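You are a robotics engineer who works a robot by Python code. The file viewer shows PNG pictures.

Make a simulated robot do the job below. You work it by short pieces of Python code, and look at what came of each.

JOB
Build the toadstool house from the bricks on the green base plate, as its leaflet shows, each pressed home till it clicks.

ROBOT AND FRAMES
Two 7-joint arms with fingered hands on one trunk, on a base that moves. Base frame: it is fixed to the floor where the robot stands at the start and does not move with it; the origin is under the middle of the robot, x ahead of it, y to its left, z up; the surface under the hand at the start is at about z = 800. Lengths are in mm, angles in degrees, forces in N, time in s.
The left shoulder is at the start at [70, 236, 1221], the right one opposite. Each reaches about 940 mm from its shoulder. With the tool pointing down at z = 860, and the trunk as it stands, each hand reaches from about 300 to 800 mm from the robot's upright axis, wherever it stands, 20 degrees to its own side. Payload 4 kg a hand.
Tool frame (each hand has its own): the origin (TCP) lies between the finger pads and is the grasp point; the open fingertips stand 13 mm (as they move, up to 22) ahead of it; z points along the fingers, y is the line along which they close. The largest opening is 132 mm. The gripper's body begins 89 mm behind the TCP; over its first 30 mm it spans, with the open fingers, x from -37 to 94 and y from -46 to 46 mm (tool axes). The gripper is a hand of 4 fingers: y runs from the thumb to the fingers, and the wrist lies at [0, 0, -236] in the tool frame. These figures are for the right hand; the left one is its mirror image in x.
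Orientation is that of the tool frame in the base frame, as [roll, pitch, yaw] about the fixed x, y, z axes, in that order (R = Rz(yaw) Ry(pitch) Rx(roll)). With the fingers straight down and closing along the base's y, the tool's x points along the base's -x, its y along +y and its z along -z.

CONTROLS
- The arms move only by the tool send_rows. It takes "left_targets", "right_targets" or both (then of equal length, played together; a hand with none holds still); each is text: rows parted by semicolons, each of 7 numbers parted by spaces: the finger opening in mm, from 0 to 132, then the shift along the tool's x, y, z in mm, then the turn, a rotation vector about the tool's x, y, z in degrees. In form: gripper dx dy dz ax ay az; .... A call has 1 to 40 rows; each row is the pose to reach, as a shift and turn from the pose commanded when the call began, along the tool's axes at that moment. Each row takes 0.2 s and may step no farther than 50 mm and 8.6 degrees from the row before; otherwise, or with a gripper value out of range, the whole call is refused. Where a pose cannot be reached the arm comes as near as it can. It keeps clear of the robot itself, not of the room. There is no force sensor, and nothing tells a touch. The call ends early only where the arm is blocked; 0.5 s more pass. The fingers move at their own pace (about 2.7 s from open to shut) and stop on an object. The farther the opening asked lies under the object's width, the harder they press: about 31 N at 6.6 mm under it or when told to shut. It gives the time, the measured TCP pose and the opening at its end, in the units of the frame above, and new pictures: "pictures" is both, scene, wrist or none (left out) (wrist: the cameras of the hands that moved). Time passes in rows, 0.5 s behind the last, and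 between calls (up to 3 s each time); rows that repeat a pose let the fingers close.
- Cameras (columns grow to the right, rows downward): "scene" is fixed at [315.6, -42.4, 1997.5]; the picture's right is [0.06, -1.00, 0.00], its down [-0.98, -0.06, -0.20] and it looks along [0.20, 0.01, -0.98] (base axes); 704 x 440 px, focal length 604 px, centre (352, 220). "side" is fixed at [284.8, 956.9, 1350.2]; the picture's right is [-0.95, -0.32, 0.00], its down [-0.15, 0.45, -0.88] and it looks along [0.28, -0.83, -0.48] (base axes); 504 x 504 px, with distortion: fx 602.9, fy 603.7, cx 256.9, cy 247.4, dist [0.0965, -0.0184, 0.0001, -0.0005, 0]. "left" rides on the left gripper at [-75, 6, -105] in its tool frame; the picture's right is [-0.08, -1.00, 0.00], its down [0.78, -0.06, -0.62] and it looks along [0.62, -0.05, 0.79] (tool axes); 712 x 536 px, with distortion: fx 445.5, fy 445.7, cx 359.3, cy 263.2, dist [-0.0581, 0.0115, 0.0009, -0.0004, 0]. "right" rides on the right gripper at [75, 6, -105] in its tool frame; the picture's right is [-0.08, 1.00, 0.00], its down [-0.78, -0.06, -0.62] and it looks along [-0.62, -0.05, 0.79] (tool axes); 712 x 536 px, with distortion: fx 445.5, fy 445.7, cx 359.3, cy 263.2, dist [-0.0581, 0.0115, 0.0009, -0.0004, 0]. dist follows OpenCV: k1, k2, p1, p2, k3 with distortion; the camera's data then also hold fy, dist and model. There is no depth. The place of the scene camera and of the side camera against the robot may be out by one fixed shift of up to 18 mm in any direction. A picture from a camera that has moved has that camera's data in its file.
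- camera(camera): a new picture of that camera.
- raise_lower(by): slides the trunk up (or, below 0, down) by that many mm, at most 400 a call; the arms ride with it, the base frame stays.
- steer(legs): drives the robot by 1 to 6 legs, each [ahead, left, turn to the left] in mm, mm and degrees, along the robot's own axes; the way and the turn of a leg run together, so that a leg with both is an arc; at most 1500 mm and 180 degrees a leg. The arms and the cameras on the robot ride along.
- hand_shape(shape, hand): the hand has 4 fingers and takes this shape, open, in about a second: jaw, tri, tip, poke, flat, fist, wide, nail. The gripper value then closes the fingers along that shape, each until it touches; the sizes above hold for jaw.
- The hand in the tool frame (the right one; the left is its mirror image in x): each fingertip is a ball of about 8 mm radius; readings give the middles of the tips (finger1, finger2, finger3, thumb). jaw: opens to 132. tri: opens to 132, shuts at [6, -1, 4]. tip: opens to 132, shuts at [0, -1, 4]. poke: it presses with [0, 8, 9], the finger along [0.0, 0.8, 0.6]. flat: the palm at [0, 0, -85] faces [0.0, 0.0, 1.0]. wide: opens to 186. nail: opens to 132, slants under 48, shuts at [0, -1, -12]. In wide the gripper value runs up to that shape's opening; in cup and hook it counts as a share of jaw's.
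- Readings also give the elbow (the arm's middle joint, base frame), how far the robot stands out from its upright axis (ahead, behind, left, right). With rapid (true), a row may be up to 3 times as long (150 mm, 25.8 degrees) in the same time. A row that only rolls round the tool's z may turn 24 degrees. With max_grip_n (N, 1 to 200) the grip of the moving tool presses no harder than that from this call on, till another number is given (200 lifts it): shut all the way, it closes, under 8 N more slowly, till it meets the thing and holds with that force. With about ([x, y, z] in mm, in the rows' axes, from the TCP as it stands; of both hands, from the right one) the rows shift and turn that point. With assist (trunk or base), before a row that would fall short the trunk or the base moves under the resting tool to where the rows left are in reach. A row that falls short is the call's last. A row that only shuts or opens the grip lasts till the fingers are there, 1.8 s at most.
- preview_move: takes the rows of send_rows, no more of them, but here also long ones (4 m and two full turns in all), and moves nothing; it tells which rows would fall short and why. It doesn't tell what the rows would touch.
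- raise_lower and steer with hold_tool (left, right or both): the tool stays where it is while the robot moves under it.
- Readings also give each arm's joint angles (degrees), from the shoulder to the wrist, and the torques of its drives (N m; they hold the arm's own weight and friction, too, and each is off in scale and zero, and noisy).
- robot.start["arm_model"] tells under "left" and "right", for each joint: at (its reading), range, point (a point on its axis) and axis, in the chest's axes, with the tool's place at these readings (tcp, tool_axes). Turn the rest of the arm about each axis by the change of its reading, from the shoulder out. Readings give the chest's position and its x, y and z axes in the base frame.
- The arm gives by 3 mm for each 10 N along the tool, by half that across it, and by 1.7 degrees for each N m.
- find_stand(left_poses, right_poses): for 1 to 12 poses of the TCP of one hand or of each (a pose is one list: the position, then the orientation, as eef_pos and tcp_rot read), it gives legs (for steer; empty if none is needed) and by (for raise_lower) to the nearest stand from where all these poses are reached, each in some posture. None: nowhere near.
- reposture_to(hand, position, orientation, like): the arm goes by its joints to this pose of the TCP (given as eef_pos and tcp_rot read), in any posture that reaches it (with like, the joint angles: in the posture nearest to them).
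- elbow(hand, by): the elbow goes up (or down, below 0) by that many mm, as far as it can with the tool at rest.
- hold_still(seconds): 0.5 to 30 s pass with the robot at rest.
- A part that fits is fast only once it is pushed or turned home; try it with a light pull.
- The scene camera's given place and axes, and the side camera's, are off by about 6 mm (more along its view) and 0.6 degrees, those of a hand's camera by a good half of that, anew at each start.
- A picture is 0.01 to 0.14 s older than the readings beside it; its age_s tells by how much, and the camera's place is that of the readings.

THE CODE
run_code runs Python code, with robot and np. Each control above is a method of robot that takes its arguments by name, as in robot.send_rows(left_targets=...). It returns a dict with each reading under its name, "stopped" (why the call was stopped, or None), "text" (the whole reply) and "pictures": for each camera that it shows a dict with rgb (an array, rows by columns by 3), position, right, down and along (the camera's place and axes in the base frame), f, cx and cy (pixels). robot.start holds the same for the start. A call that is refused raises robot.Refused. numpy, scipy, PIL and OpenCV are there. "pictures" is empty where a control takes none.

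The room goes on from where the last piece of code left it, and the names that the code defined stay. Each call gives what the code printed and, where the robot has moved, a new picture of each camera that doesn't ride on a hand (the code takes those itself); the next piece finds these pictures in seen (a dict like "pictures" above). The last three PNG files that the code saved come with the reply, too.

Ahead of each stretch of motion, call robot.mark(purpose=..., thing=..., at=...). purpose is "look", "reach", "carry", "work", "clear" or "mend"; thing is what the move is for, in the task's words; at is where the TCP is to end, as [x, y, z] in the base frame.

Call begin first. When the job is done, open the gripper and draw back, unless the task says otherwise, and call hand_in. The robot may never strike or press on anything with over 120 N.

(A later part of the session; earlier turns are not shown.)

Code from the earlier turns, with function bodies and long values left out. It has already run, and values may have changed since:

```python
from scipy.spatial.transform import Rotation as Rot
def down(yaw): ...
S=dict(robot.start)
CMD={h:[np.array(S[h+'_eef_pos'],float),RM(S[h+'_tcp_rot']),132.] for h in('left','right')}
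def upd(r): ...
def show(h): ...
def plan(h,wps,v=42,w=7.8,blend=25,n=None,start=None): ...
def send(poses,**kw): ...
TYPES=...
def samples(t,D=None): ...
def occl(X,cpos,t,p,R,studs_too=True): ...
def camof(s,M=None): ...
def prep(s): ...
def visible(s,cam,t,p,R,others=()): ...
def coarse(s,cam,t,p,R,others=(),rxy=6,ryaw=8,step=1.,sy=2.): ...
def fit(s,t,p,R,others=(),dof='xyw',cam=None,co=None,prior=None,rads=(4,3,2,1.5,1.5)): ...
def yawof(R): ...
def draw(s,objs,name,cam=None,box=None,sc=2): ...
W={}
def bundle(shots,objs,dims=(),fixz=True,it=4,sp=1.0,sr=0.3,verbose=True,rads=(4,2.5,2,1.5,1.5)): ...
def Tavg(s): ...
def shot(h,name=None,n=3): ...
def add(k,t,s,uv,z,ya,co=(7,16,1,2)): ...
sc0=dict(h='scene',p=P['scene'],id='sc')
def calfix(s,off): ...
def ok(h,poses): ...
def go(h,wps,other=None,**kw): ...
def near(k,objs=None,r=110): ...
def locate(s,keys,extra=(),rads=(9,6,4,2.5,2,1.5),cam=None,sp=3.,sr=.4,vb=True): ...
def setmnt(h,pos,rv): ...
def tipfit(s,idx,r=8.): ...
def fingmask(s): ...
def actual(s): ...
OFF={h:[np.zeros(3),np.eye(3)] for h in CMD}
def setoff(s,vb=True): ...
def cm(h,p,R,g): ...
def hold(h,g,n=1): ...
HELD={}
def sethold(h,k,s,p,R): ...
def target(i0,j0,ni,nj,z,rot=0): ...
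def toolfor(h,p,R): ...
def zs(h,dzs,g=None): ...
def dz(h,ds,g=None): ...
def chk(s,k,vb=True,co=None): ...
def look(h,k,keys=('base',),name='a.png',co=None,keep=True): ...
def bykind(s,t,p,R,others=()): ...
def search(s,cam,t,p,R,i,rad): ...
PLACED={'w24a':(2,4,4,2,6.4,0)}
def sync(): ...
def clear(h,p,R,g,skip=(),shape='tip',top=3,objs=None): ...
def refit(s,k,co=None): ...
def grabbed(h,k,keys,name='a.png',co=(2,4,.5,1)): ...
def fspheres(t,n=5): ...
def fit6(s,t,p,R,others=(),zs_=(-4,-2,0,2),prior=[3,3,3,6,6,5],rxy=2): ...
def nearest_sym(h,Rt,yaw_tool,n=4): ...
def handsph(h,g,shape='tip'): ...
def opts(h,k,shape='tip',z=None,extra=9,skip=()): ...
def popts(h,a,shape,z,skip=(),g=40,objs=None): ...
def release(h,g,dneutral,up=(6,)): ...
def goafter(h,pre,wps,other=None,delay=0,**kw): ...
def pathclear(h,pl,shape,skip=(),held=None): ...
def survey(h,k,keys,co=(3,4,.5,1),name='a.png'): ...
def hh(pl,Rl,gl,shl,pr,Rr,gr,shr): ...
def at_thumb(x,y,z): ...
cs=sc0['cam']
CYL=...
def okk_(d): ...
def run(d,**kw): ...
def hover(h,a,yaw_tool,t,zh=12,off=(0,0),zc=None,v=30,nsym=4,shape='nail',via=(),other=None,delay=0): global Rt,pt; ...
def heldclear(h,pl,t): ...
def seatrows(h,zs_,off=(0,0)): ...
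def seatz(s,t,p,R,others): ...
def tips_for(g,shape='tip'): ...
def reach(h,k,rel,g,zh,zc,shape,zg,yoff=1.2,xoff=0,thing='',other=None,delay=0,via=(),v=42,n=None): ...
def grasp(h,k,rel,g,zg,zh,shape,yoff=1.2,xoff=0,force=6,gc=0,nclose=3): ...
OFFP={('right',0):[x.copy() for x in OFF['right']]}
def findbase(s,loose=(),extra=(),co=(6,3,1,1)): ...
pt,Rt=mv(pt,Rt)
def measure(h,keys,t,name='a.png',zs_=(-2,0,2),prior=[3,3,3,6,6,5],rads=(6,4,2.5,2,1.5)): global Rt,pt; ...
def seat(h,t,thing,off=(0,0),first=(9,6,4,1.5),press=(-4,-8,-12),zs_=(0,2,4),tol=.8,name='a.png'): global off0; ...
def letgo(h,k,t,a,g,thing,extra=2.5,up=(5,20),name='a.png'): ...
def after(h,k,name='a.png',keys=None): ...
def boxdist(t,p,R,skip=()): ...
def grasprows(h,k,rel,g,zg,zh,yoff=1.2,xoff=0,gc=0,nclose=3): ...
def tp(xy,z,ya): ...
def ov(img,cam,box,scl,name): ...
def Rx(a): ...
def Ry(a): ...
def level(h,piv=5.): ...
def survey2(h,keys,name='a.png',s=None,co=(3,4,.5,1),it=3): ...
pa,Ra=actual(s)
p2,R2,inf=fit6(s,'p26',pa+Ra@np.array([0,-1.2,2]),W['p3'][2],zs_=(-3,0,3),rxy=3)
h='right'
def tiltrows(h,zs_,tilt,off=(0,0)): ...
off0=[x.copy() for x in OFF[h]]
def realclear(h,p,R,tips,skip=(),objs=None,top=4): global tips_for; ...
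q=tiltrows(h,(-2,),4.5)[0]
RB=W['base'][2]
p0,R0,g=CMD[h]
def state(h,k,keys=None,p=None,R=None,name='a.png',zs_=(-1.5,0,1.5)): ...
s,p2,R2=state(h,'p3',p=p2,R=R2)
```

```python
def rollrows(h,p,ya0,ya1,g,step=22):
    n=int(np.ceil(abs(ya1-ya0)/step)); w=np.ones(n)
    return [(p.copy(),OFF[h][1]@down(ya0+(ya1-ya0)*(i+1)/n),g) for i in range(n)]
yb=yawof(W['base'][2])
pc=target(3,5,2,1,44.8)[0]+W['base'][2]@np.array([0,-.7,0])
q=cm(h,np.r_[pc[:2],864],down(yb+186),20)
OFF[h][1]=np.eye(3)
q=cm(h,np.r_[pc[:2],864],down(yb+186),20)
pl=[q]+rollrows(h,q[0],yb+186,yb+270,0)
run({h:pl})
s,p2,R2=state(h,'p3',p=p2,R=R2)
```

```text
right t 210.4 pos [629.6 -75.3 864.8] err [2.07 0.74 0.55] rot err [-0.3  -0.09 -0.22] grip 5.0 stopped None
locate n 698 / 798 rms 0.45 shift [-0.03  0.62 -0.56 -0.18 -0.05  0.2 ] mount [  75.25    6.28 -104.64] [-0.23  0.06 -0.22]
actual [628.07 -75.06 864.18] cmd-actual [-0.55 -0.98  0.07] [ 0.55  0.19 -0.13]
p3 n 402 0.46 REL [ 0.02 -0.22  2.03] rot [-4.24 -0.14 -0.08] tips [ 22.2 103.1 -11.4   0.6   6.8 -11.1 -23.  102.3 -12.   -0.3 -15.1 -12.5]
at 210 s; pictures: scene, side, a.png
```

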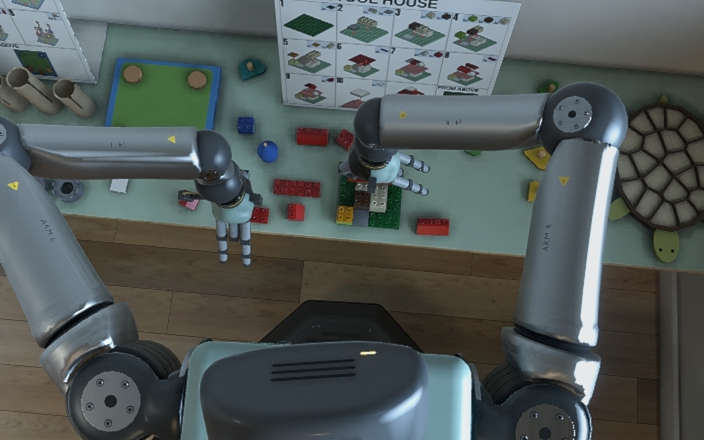

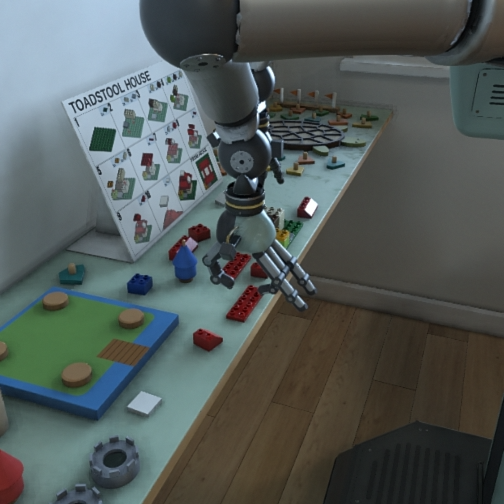

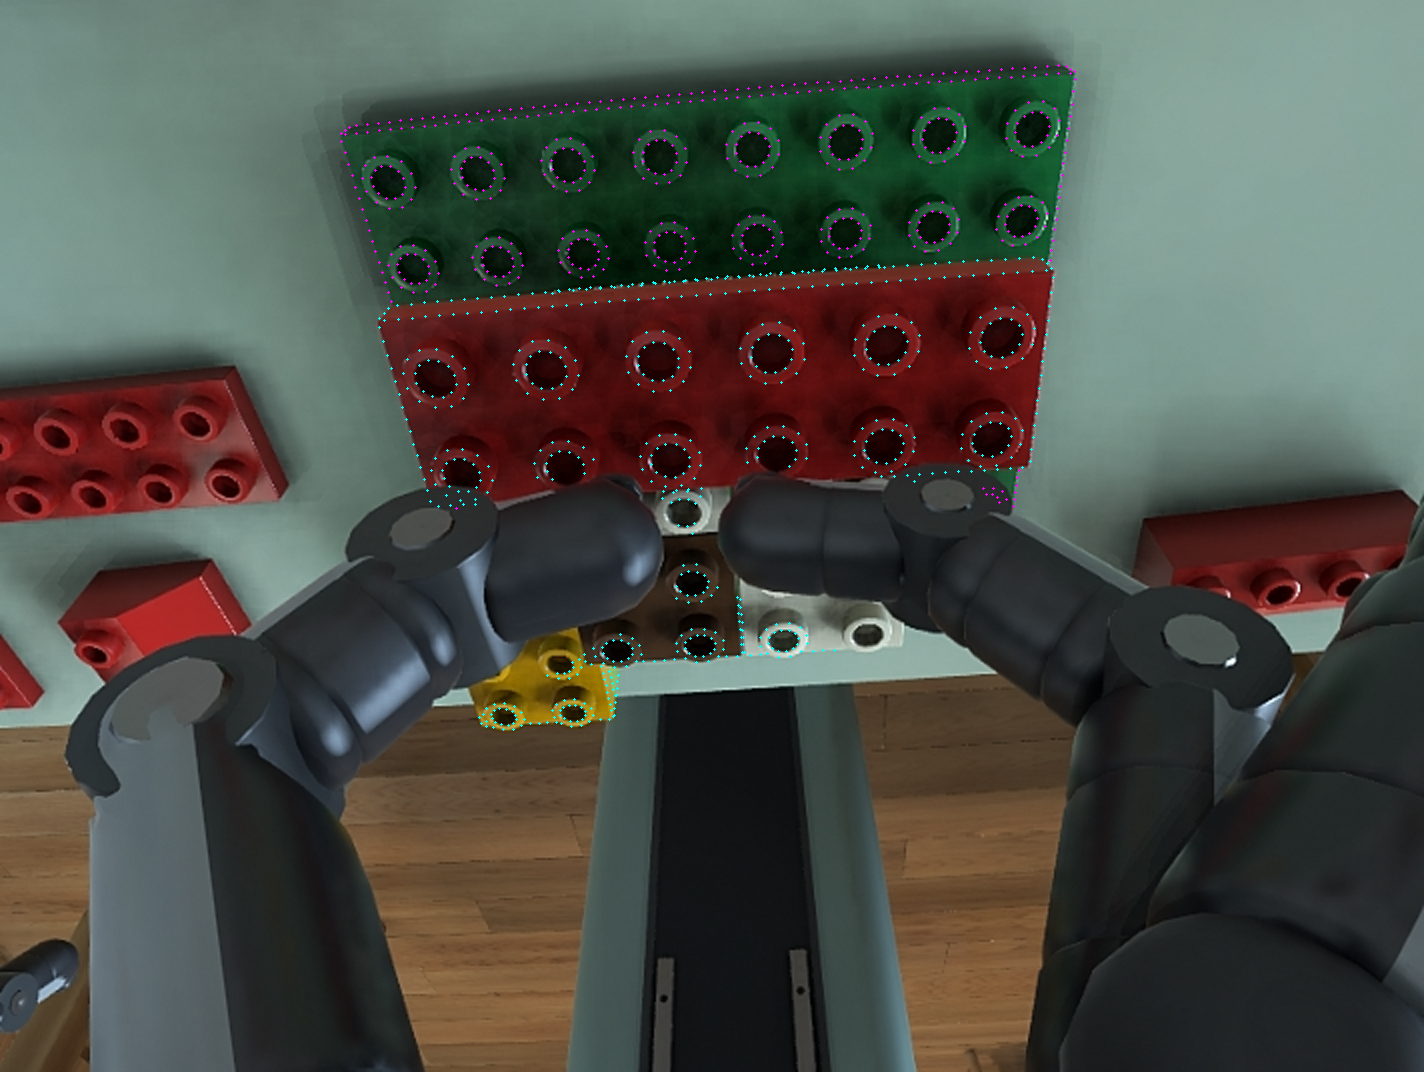

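```python
def toppress(h,k,pc,yaw,zs_,yoff=1.5,g=0,name='a.png',p=None,R=None,tilt=0):
    global off0
    Rh=down(yaw)@Rx(tilt); pq=pc+Rh@np.array([0,yoff,0]); off0=[x.copy() for x in OFF[h]]
    run({h:[cm(h,np.r_[pq[:2],z],Rh,g) for z in zs_]})
    s,p2,R2=state(h,k,name=name,p=p,R=R); print('force',round((off0[0][2]-OFF[h][0][2])/.3)); seatz(s,*W[k],near(k))
    return s,p2,R2
pc=target(3,5,2,1,44.8)[0]+W['base'][2]@np.array([0,-.5,0])
s,p2,R2=toppress(h,'p3',pc,yb+270,(860,856,852,848,844.5,843),yoff=2)
```

```text
right t 212.1 pos [627.3 -79.4 851.4] err [-0.39  0.43  8.33] rot err [-0.25 -0.4   0.01] grip 0.1 stopped None
locate n 736 / 828 rms 0.49 shift [ 0.94  1.39 -0.49 -0.21 -0.11  0.11] mount [  76.2     5.48 -104.7 ] [-0.26  0.12 -0.13]
actual [628.12 -78.91 850.38] cmd-actual [-0.43 -0.92 -7.31] [ 0.47  0.5  -0.14]
p3 n 297 0.51 REL [-0.07 -0.18 -0.18] rot [-1.23  0.08 -0.07] tips [ 23.2  83.6   1.   -0.3   4.3 -13.7 -23.3  84.5   1.7  -0.3  -9.3 -14.3]
force 25
z: dz -0.33 tilt [0. 0.] rms 0.61 n 295 | zuv: dz -0.04 tilt [-0.82 -0.05] rms 0.56 n 300
at 212 s; pictures: scene, side, a.png
```

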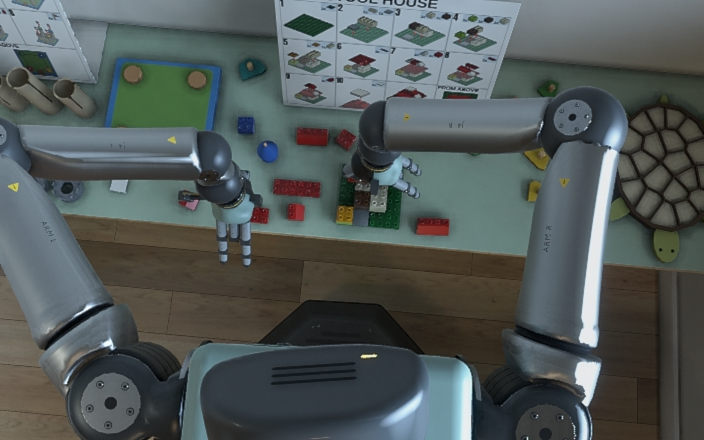

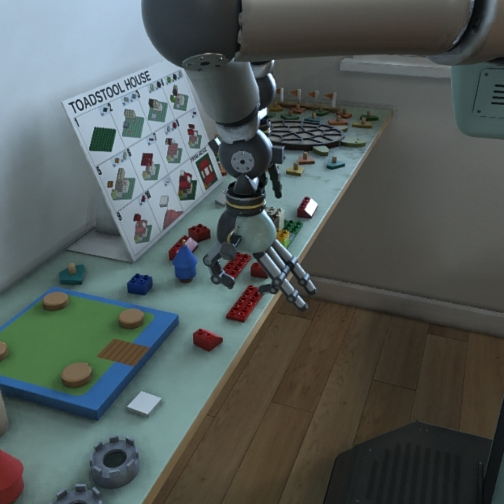

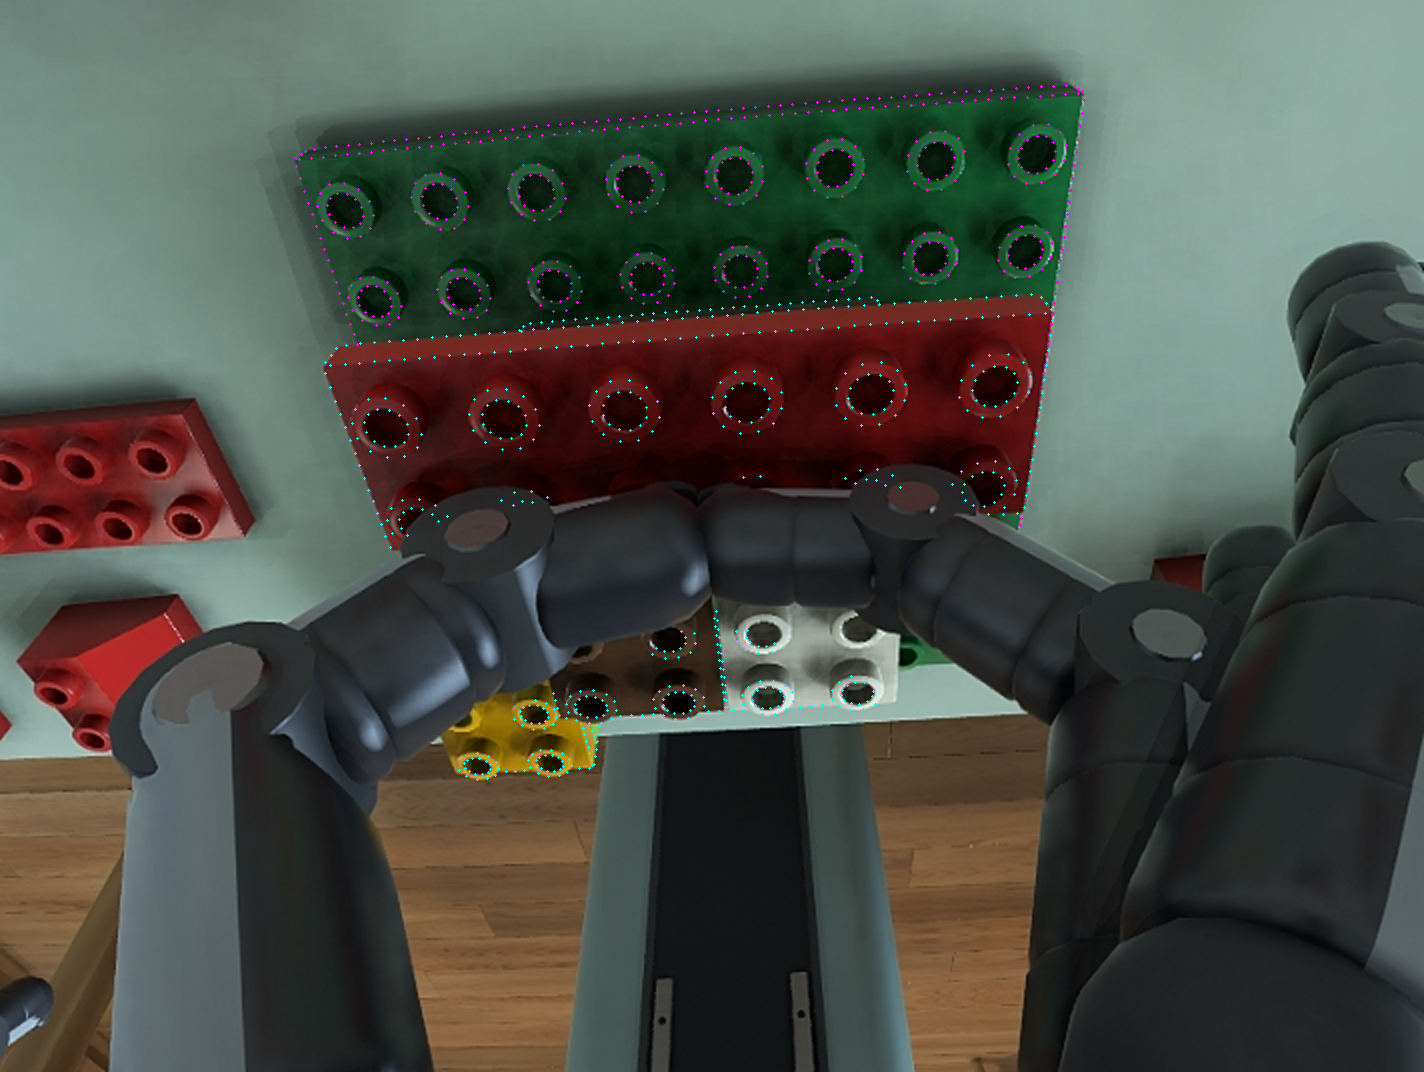

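```python
OFF[h]=[x.copy() for x in off0]; OFFP[('right',177)]=[x.copy() for x in off0]
for k in('ws2','ws1','r22','rs4b','rs4a'):
    for sh in('nail','tip','jaw'):
        if sh=='nail' and k[:3]=='rs4': continue
        opts('right',k,sh,skip=['r22'] if k=='rs4a' else [])
for k in('rs2a','rs2b'):
    for sh in('nail','tip'): opts('left',k,sh,skip=['p1','p2'])
opts('left','wtile','nail')
```

```text
ws2 right nail rel 90 yaw 236 [(-3.6, 'foot', 'f3'), (14.8, 'puz', 'th'), (18.5, 'knob', 'th')]
ws2 right nail rel 270 yaw 56 [(-10.6, 'knob', 'f1'), (-8.0, 'puz', 'f1'), (4.5, 'puz', 'f3')]
ws2 right tip rel 90 yaw 236 [(12.8, 'foot', 'f3'), (15.9, 'puz', 'th'), (23.8, 'knob', 'th')]
ws2 right tip rel 270 yaw 56 [(-5.4, 'knob', 'f1'), (3.5, 'puz', 'f1'), (5.5, 'puz', 'f3')]
ws2 right jaw rel 90 yaw 236 [(0.6, 'foot', 'f3'), (16.3, 'puz', 'th'), (24.1, 'knob', 'th')]
ws2 right jaw rel 270 yaw 56 [(9.7, 'puz', 'f1'), (15.3, 'knob', 'f1'), (16.0, 'foot', 'th')]
ws1 right nail rel 90 yaw 241 [(-12.0, 'leaflet', 'f1'), (32.8, 'puz', 'f3'), (35.5, 'p3', 'th')]
ws1 right nail rel 270 yaw 61 [(0.3, 'p3', 'f3'), (0.8, 'base', 'f3'), (5.1, 'leaflet', 'th')]
ws1 right tip rel 90 yaw 241 [(-11.5, 'leaflet', 'f1'), (42.1, 'p3', 'th'), (43.4, 'base', 'th')]
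ws1 right tip rel 270 yaw 61 [(-2.0, 'p3', 'f3'), (5.8, 'base', 'f3'), (11.6, 'leaflet', 'th')]
ws1 right jaw rel 90 yaw 241 [(7.2, 'leaflet', 'f1'), (24.4, 'puz', 'f3'), (40.2, 'knob', 'f3')]
ws1 right jaw rel 270 yaw 61 [(11.8, 'leaflet', 'th'), (42.5, 'base', 'f3'), (44.4, 'p3', 'f3')]
r22 right nail rel 0 yaw 240 [(-11.0, 'leaflet', 'f1'), (16.8, 'rs4a', 'th'), (22.1, 'base', 'th')]
r22 right nail rel 90 yaw -30 [(-8.1, 'rs4a', 'f1'), (0.8, 'leaflet', 'f3'), (25.3, 'p3', 'th')]
r22 right nail rel 180 yaw 60 [(6.4, 'base', 'f1'), (8.2, 'p3', 'f1'), (14.5, 'p1', 'f3')]
r22 right nail rel 270 yaw 150 [(-7.1, 'p3', 'f3'), (-6.2, 'base', 'f3'), (1.7, 'rs4a', 'th')]
r22 right tip rel 0 yaw 240 [(-11.0, 'leaflet', 'f1'), (16.6, 'rs4a', 'th'), (19.7, 'base', 'th')]
r22 right tip rel 90 yaw -30 [(1.8, 'rs4a', 'f2'), (3.5, 'leaflet', 'f3'), (28.9, 'base', 'th')]
r22 right tip rel 180 yaw 60 [(10.6, 'p3', 'f1'), (17.1, 'rs4a', 'f2'), (18.8, 'p1', 'f1')]
r22 right tip rel 270 yaw 150 [(-8.1, 'p3', 'f3'), (0.5, 'rs4a', 'th'), (5.2, 'w24b', 'f3')]
r22 right jaw rel 0 yaw 240 [(16.5, 'rs4a', 'th'), (20.1, 'base', 'th'), (22.8, 'leaflet', 'f1')]
r22 right jaw rel 90 yaw -30 [(-5.4, 'rs4a', 'f1'), (29.2, 'base', 'th'), (29.4, 'p3', 'th')]
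r22 right jaw rel 180 yaw 60 [(-0.6, 'rs4a', 'f3'), (8.4, 'p3', 'f1'), (9.6, 'base', 'f1')]
r22 right jaw rel 270 yaw 150 [(1.1, 'rs4a', 'th'), (11.5, 'base', 'f3'), (12.2, 'p3', 'f3')]
rs4b right tip rel 90 yaw 1 [(-8.9, 'w24b', 'f3'), (-3.5, 'w22a', 'f3'), (6.2, 'base', 'f3')]
rs4b right tip rel 270 yaw 181 [(13.5, 'base', 'th'), (34.8, 'w24b', 'th'), (41.0, 'w22a', 'th')]
rs4b right jaw rel 90 yaw 1 [(14.2, 'base', 'f3'), (33.1, 'w24b', 'f3'), (36.4, 'w22a', 'f3')]
rs4b right jaw rel 270 yaw 181 [(14.2, 'base', 'th'), (35.0, 'w24b', 'th'), (41.4, 'w22a', 'th')]
rs4a right tip rel 90 yaw 1 [(-7.4, 'tower', 'f1'), (-0.1, 'tower', 'f1'), (6.9, 'tower', 'f1')]
rs4a right tip rel 270 yaw 181 [(11.3, 'leaflet', 'body'), (23.8, 'tower', 'th'), (28.5, 'tower', 'th')]
rs4a right jaw rel 90 yaw 1 [(9.2, 'tower', 'f1'), (15.3, 'tower', 'f1'), (21.0, 'tower', 'f1')]
rs4a right jaw rel 270 yaw 181 [(11.3, 'leaflet', 'body'), (24.0, 'tower', 'th'), (28.6, 'tower', 'th')]
rs2a left nail rel 90 yaw 91 [(48.8, 'tower', 'th'), (53.2, 'tower', 'th'), (59.7, 'tower', 'th')]
rs2a left nail rel 270 yaw -89 [(9.0, 'tower', 'f1'), (17.5, 'tower', 'f1'), (24.5, 'tower', 'f1')]
rs2a left tip rel 90 yaw 91 [(54.4, 'tower', 'th'), (58.0, 'tower', 'th'), (64.1, 'tower', 'th')]
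rs2a left tip rel 270 yaw -89 [(9.0, 'tower', 'f1'), (17.5, 'tower', 'f1'), (24.5, 'tower', 'f1')]
rs2b left nail rel 90 yaw 71 [(14.0, 'castle', 'th'), (44.3, 'peg', 'th'), (99.2, 'wtile', 'f3')]
rs2b left nail rel 270 yaw 251 [(-8.9, 'castle', 'f1'), (-2.4, 'peg', 'f1'), (60.1, 'blue', 'f3')]
rs2b left tip rel 90 yaw 71 [(18.8, 'castle', 'th'), (50.5, 'peg', 'th'), (105.6, 'wtile', 'f3')]
rs2b left tip rel 270 yaw 251 [(0.5, 'castle', 'f1'), (0.6, 'peg', 'f1'), (61.4, 'blue', 'f3')]
wtile left nail rel 0 yaw -97 [(-11.5, 'castle', 'f1'), (-11.0, 'peg', 'f1'), (58.0, 'grey', 'th')]
wtile left nail rel 90 yaw -7 [(-11.1, 'grey', 'f1'), (9.8, 'castle', 'f3'), (30.6, 'grey', 'f1')]
wtile left nail rel 180 yaw 83 [(-10.3, 'castle', 'th'), (12.7, 'peg', 'th'), (38.8, 'grey', 'f3')]
wtile left nail rel 270 yaw 173 [(8.0, 'grey', 'th'), (9.9, 'castle', 'f1'), (21.2, 'rs2b', 'f3')]
at 212 s; pictures: none, as the robot has not moved
```

```python
sL=survey2('left',['p2','p1','rs2a'],name='b.png')
pL=grasprows('left','p2',180,41,-4.2,26,yoff=1.2,gc=0,nclose=3)
p0,R0,g=CMD['right']
pR=[(p0+[0,0,8],R0,0),(p0+[0,0,20],R0,10),(p0+[2,-4,38],down(yb+274),25),(p0+[6,-16,54],down(yb+280),40),(p0+[10,-30,60],down(yb+285),50)]
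robot.mark(purpose='reach',thing='second red 2x6 plate (left hand); the right hand draws back',at=[float(W['p2'][1][0]),float(W['p2'][1][1]),796.])
run({'left':pL,'right':pR},max_grip_n=6)
s,p2,R2=state('right','p3'); seatz(s,*W['p3'],near('p3'))
print(S['left_fingertips'])
```

```text
locate n 906 / 960 rms 0.44 shift [ 0.07  0.04 -0.02 -0.02  0.03 -0.  ] mount [ -70.73    7.57 -100.51] [-0.12 -0.47  0.12]
actual [553.59 176.11 825.49] cmd-actual [ 1.01  0.4  -0.49] [ 0.19 -0.52 -0.3 ]
p2 [553.4 175.2 800. ] -92.7 moved [-0.92 -0.93]
p1 [613.2  74.6 800. ] -91.5 moved [-1.34 -0.13]
rs2a [561.7  71.  800. ] 1.0 moved [-0.84 -0.58]
left t 214.0 pos [550.1 175.5 796.7] err [-3.1  -0.18  1.39] rot err [-0.21  0.12 -0.01] grip 29.2 stopped None
right t 214.0 pos [ 637.3 -110.   903.8] err [-0.39 -0.17  0.73] rot err [-0.25 -0.26 -0.12] grip 50.1 stopped None
locate n 1150 / 1271 rms 0.47 shift [ 0.67  1.49 -0.06 -0.19 -0.07  0.08] mount [  76.29    5.61 -105.14] [-0.25  0.02 -0.1 ]
actual [ 638.09 -109.53  903.91] cmd-actual [-0.41 -0.31 -0.85] [ 0.49  0.31 -0.1 ]
p3 n 455 0.37 REL [ 0.01  0.02 -0.05] rot [-0.48 -0.02 -0.04] tips [ 23.2 100.9  -9.6   0.7  32.  -10.  -23.7 102.5 -11.6   0.2 -33.2 -11.3]
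z: dz -0.20 tilt [0. 0.] rms 0.38 n 456 | zuv: dz -0.09 tilt [-0.51 -0.07] rms 0.36 n 455
[[-23.1, 98.8, -8.8], [0.0, 20.5, -12.0], [22.1, 101.8, -11.8], [-0.1, -24.9, -13.3]]
at 214 s; pictures: scene, side, b.png, a.png
```

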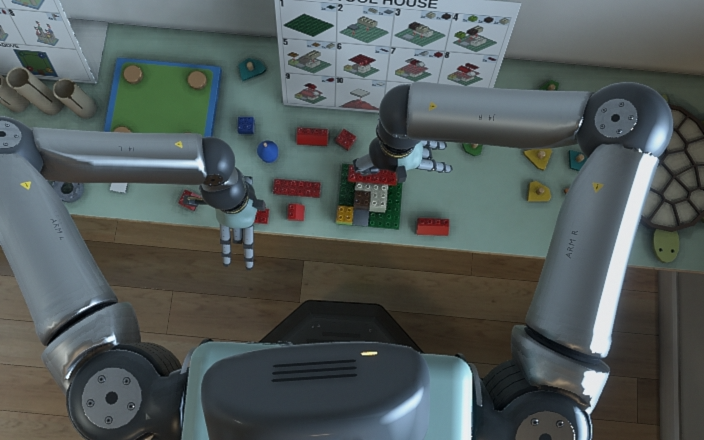

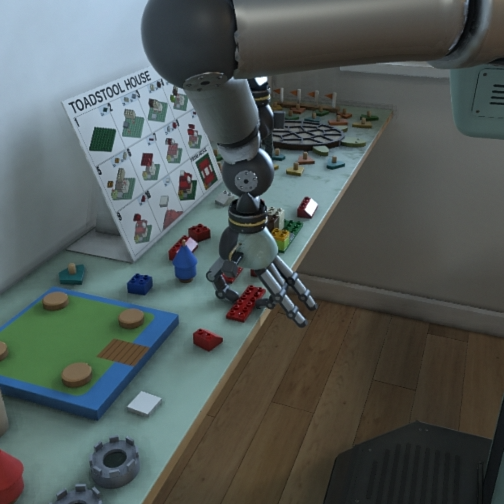

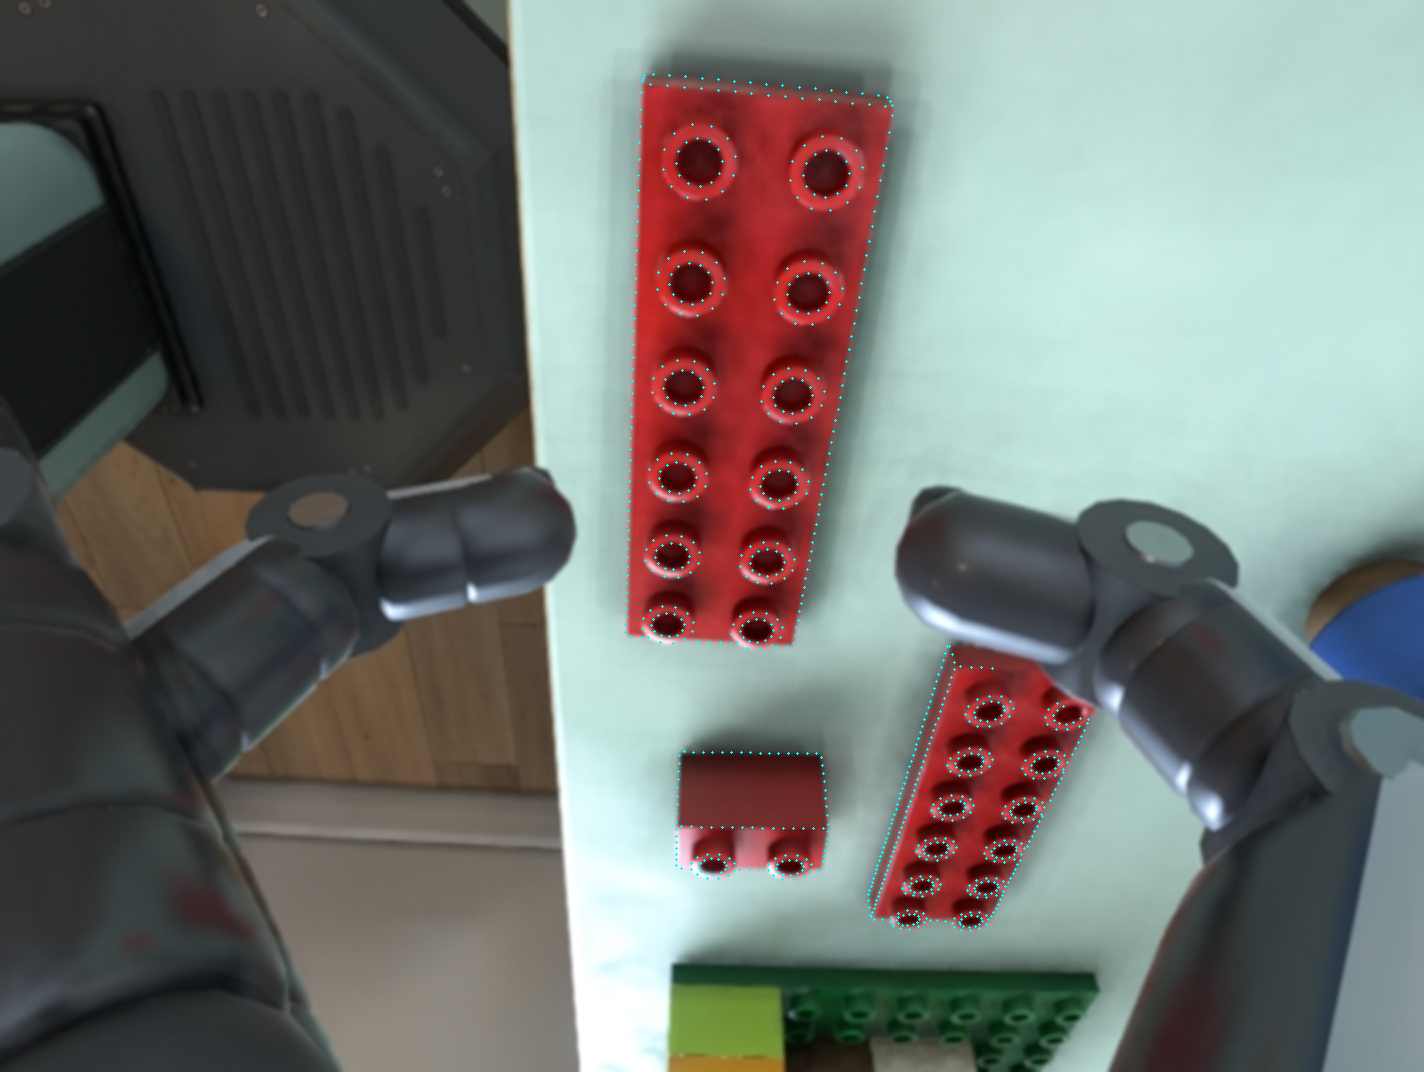

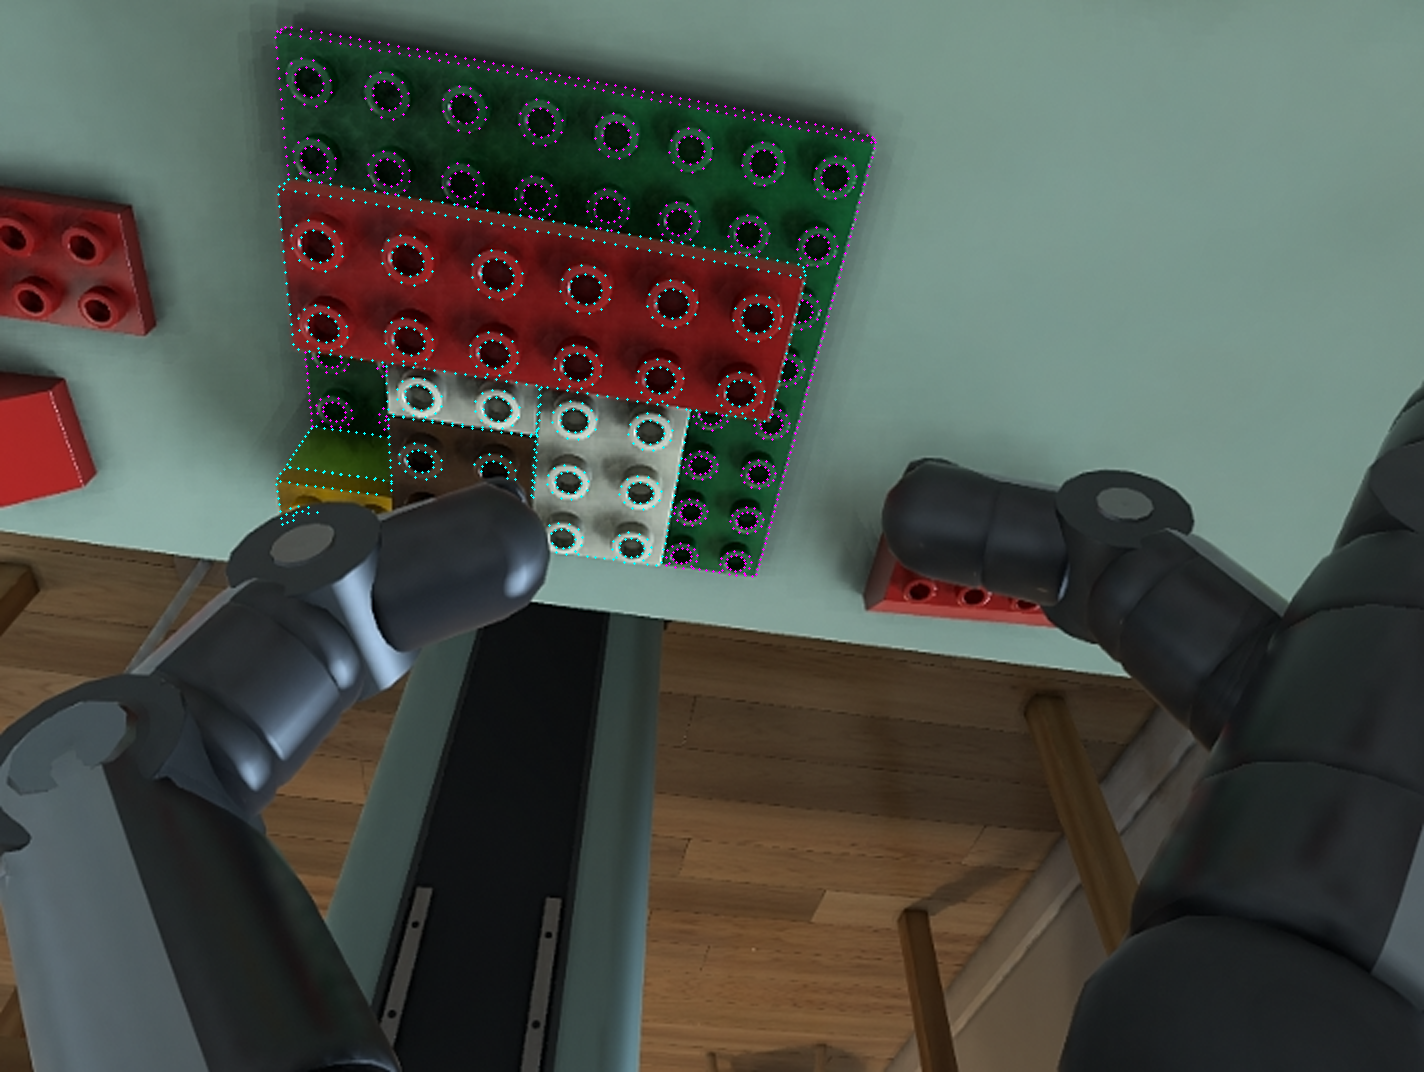

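```python
r=robot.hand_shape(shape='tip',hand='right'); upd(r); CMD['right'][2]=132
def gpose(k,rel,tilt=0,dya=0,hi=4.,zc=16.3):
    t,p,R=W[k]; Rg=down(yawof(R)+rel+dya)@Rx(tilt)
    c=p+(R@np.array([0,hi,0]) if TYPES[t][4] else 0)+[0,0,zc]
    return c-Rg@np.array([0,-1,4.4]),Rg
h='right'; pg,Rg=gpose('ws2',90); OFF[h]=[np.array([0,0,-.5]),np.eye(3)]
wps=[cm(h,[690,-300,905],down(212),42),cm(h,np.r_[pg[:2]+[-6,12],895],Rg,42),cm(h,np.r_[pg[:2],853],Rg,42)]
pR=[(a,b,42) for a,b,_ in plan(h,wps,blend=25)]; pathclear(h,pR,'tip'); print(len(pR))
pL=dz('left',[5,13,21,29])
robot.mark(purpose='carry',thing='second red 2x6 plate (left hand); the right hand goes to a white slope',at=[572.,-75.,847.])
run({'left':pL,'right':pR})
h='left'; s=shot(h); prep(s); s['cam']=camof(s); pa,Ra=s['T']
p2,R2,inf=fit6(s,'p26',pa+Ra@np.array([0,-1.2,1.5]),W['p2'][2],zs_=(-3,0,3),rxy=3); print(inf['n'],inf['rms'],p2); sethold(h,'p2',s,p2,R2); print(s['tips'].ravel())
draw(s,[['p26',p2,R2]],'a.png',cam=s['cam'])
s=shot('right'); prep(s); s['cam']=camof(s); refit(s,'ws2',co=(8,10,1,1.5)); sR=survey2('right',['ws2'],name='b.png',s=s)
```

```text
path clearance (21.8, 'ws2', 'th', array([ 786., -521.,  852.]))
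13
Traceback (most recent call last):
  File "code124", line 11, in <module>
    run({'left':pL,'right':pR})
    ~~~^^^^^^^^^^^^^^^^^^^^^^^^
  File "code62", line 6, in run
    def run(d,**kw): okk_(d); return send(d,**kw)
                     ~~~~^^^
  File "code62", line 5, in okk_
    if 'fall short' in t: raise Exception(t)
                          ^^^^^^^^^^^^^^^^^^
Exception: right hand would fall short: row 8, 9, 10, 11, 12, 13 (row 8: joint 3, 7 at its end (1 is at the shoulder); short by 14.0 mm and 2.0 degrees; another posture of the arm reaches the last pose; with assist the robot looks for a place from which the rows are in reach)
left fingertips at the last pose, as now bent (base frame): [[465.0, 203.0, 824.0], [531.0, 177.0, 836.0], [465.0, 157.0, 824.0], [575.0, 174.0, 838.0]]
right fingertips at the last pose, as now bent (base frame): [[883.0, -559.0, 865.0], [846.0, -562.0, 849.0], [857.0, -598.0, 866.0], [725.0, -479.0, 850.0]]
at 215 s; pictures: scene, side
```

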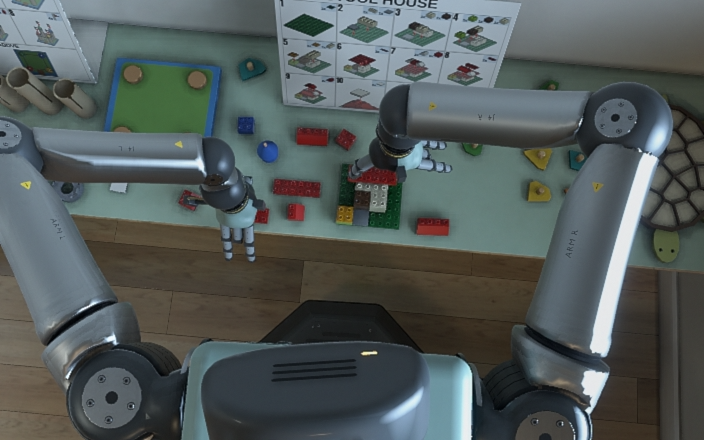

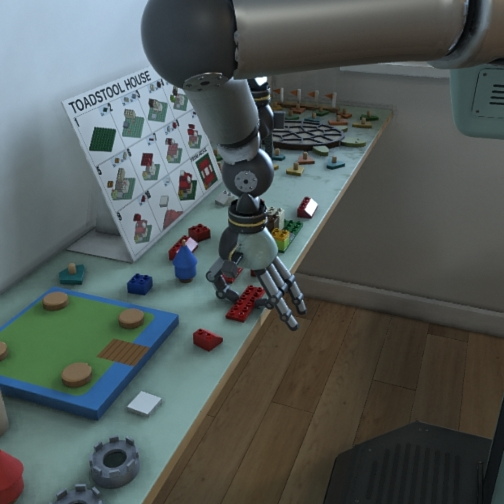

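```python
for i_,c_ in enumerate(CYL):
    if c_[0]=='knob' and c_[4]==832:
        f=6/(1997-832); CYL[i_]=('knob',c_[1]+(c_[1]-315)*f,c_[2]+(c_[2]+42)*f,7.5,827)
for dya in(0,-4,-8,4):
  for tl in(0,-3,-5):
    pg,Rg=gpose('ws2',270,tl,dya); print(dya,tl,clear('right',pg,Rg,41,skip=['ws2'],shape='tip'))
for dya in(0,4,8):
  for tl in(0,-3):
    pg,Rg=gpose('ws1',270,tl,dya); print('ws1',dya,tl,clear('right',pg,Rg,41,skip=['ws1'],shape='tip'))
print([ (j['range']) for j in robot.start['arm_model']['right']['joints']] if 'joints' in robot.start['arm_model']['right'] else robot.start['arm_model']['right'].keys())
print(S['right_joint angles'])
ov(sc0['p']['rgb'],cs,(450,60,660,260),5,'a.png')
```

```text
0 0 [(0.5, 'knob', 'f1'), (2.7, 'puz', 'f1'), (4.4, 'puz', 'f3')]
0 -3 [(3.1, 'knob', 'f1'), (7.6, 'puz', 'f1'), (8.9, 'puz', 'f3')]
0 -5 [(4.8, 'knob', 'f1'), (10.8, 'puz', 'f1'), (12.1, 'puz', 'f3')]
-4 0 [(2.7, 'puz', 'f1'), (4.0, 'puz', 'f3'), (4.0, 'knob', 'f1')]
-4 -3 [(6.2, 'knob', 'f1'), (7.6, 'puz', 'f1'), (8.6, 'puz', 'f3')]
-4 -5 [(7.8, 'knob', 'f1'), (10.8, 'puz', 'f1'), (11.8, 'puz', 'f3')]
-8 0 [(2.8, 'puz', 'f1'), (4.5, 'puz', 'f3'), (5.5, 'knob', 'f3')]
-8 -3 [(7.6, 'puz', 'f1'), (9.0, 'puz', 'f3'), (9.2, 'knob', 'f3')]
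-8 -5 [(10.7, 'foot', 'th'), (10.8, 'puz', 'f1'), (11.5, 'knob', 'f1')]
4 0 [(-2.0, 'knob', 'f1'), (2.7, 'puz', 'f1'), (5.8, 'puz', 'f3')]
4 -3 [(0.9, 'knob', 'f1'), (7.6, 'puz', 'f1'), (10.0, 'puz', 'f3')]
4 -5 [(2.6, 'knob', 'f1'), (10.8, 'puz', 'f1'), (13.0, 'puz', 'f3')]
ws1 0 0 [(-1.2, 'p3', 'f3'), (5.0, 'base', 'f3'), (12.2, 'leaflet', 'th')]
ws1 0 -3 [(-2.7, 'p3', 'f3'), (9.0, 'leaflet', 'th'), (9.9, 'base', 'f3')]
ws1 4 0 [(-1.1, 'p3', 'f3'), (5.0, 'base', 'f3'), (10.6, 'leaflet', 'th')]
ws1 4 -3 [(-1.3, 'p3', 'f3'), (7.3, 'leaflet', 'th'), (9.9, 'base', 'f3')]
ws1 8 0 [(4.1, 'p3', 'f3'), (5.7, 'base', 'f3'), (9.3, 'leaflet', 'th')]
ws1 8 -3 [(4.3, 'p3', 'f3'), (5.9, 'leaflet', 'th'), (10.3, 'base', 'f3')]
dict_keys(['at', 'range', 'point', 'axis', 'slides', 'tcp', 'tool_axes'])
[109.3, 16.8, -124.9, 108.1, -57.4, 8.7, -105.1]
at 215 s; pictures: a.png
```

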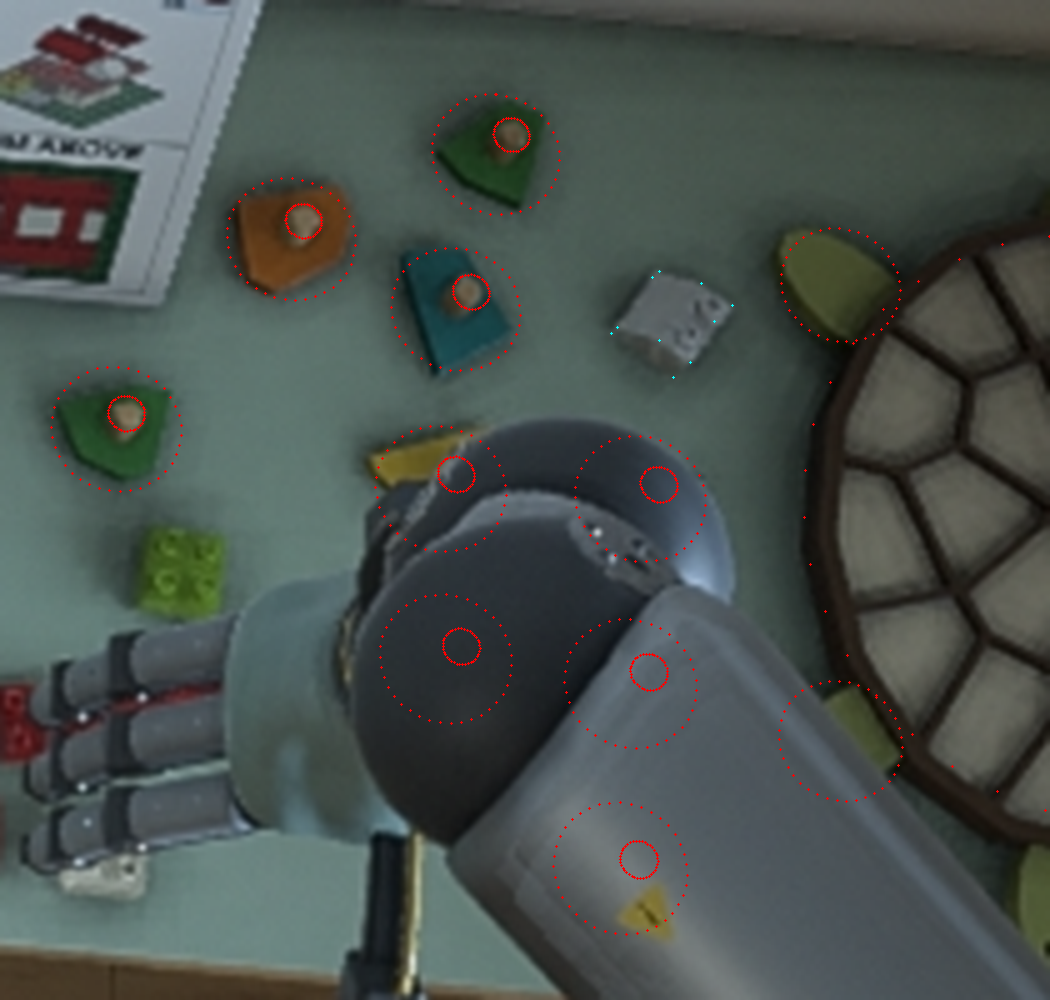

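```python
h='right'; pg,Rg=gpose('ws2',270,-3,-4,zc=17); OFF[h]=[np.array([0,0,-.5]),np.eye(3)]
wps=[cm(h,[690,-310,905],down(125),42),cm(h,np.r_[pg[:2]+[-6,12],890],Rg,42),cm(h,np.r_[pg[:2],853],Rg,42)]
pR=[(a,b,42) for a,b,_ in plan(h,wps,blend=25,w=8.2)]; pathclear(h,pR,'tip'); print(len(pR))
pL=dz('left',[5,13,21,29])
robot.mark(purpose='carry',thing='second red 2x6 plate (left hand); the right hand goes to a white slope',at=[572.,-75.,847.])
run({'left':pL,'right':pR})
h='left'; s=shot(h); prep(s); s['cam']=camof(s); pa,Ra=s['T']
p2,R2,inf=fit6(s,'p26',pa+Ra@np.array([0,-1.2,1.5]),W['p2'][2],zs_=(-3,0,3),rxy=3); print(inf['n'],inf['rms'],p2); sethold(h,'p2',s,p2,R2); print(s['tips'].ravel())
draw(s,[['p26',p2,R2]],'a.png',cam=s['cam'])
s=shot('right'); prep(s); s['cam']=camof(s); refit(s,'ws2',co=(8,10,1,1.5)); sR=survey2('right',['ws2'],name='b.png',s=s)
```

```text
path clearance (20.3, 'ws2', 'th', array([ 785., -520.,  852.]))
20
left t 220.0 pos [552.1 173.9 823.4] err [-1.1  -1.78 -0.91] rot err [-0.31  0.22  0.09] grip 20.4 stopped None
right t 220.0 pos [ 785.9 -521.3  853.8] err [ 0.99 -1.73  1.3 ] rot err [-0.42 -0.05 -0.23] grip 41.8 stopped None
373 0.44 [551.66 174.58 821.79]
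in hand [-0.11  0.07  1.65] tilt/yaw [  0.57  -0.14 179.84]
[-23.2  83.9   0.5  -0.1  16.8 -11.1  23.1  84.2   0.    0.  -20.8 -13.5]
ws2 moved [-0.87 -0.06  0.  ] -0.91 158 0.35
locate n 158 / 162 rms 0.34 shift [ 0.08  0.03  0.05 -0.01  0.03 -0.  ] mount [  75.21    6.77 -105.73] [-0.11  0.11 -0.01]
actual [ 785.06 -519.99  854.84] cmd-actual [-0.16  0.43 -2.34] [ 0.5  -0.05  0.14]
ws2 [ 786.9 -516.8  800. ] 144.7 moved [-0. -0.]
at 220 s; pictures: scene, side, a.png, b.png
```

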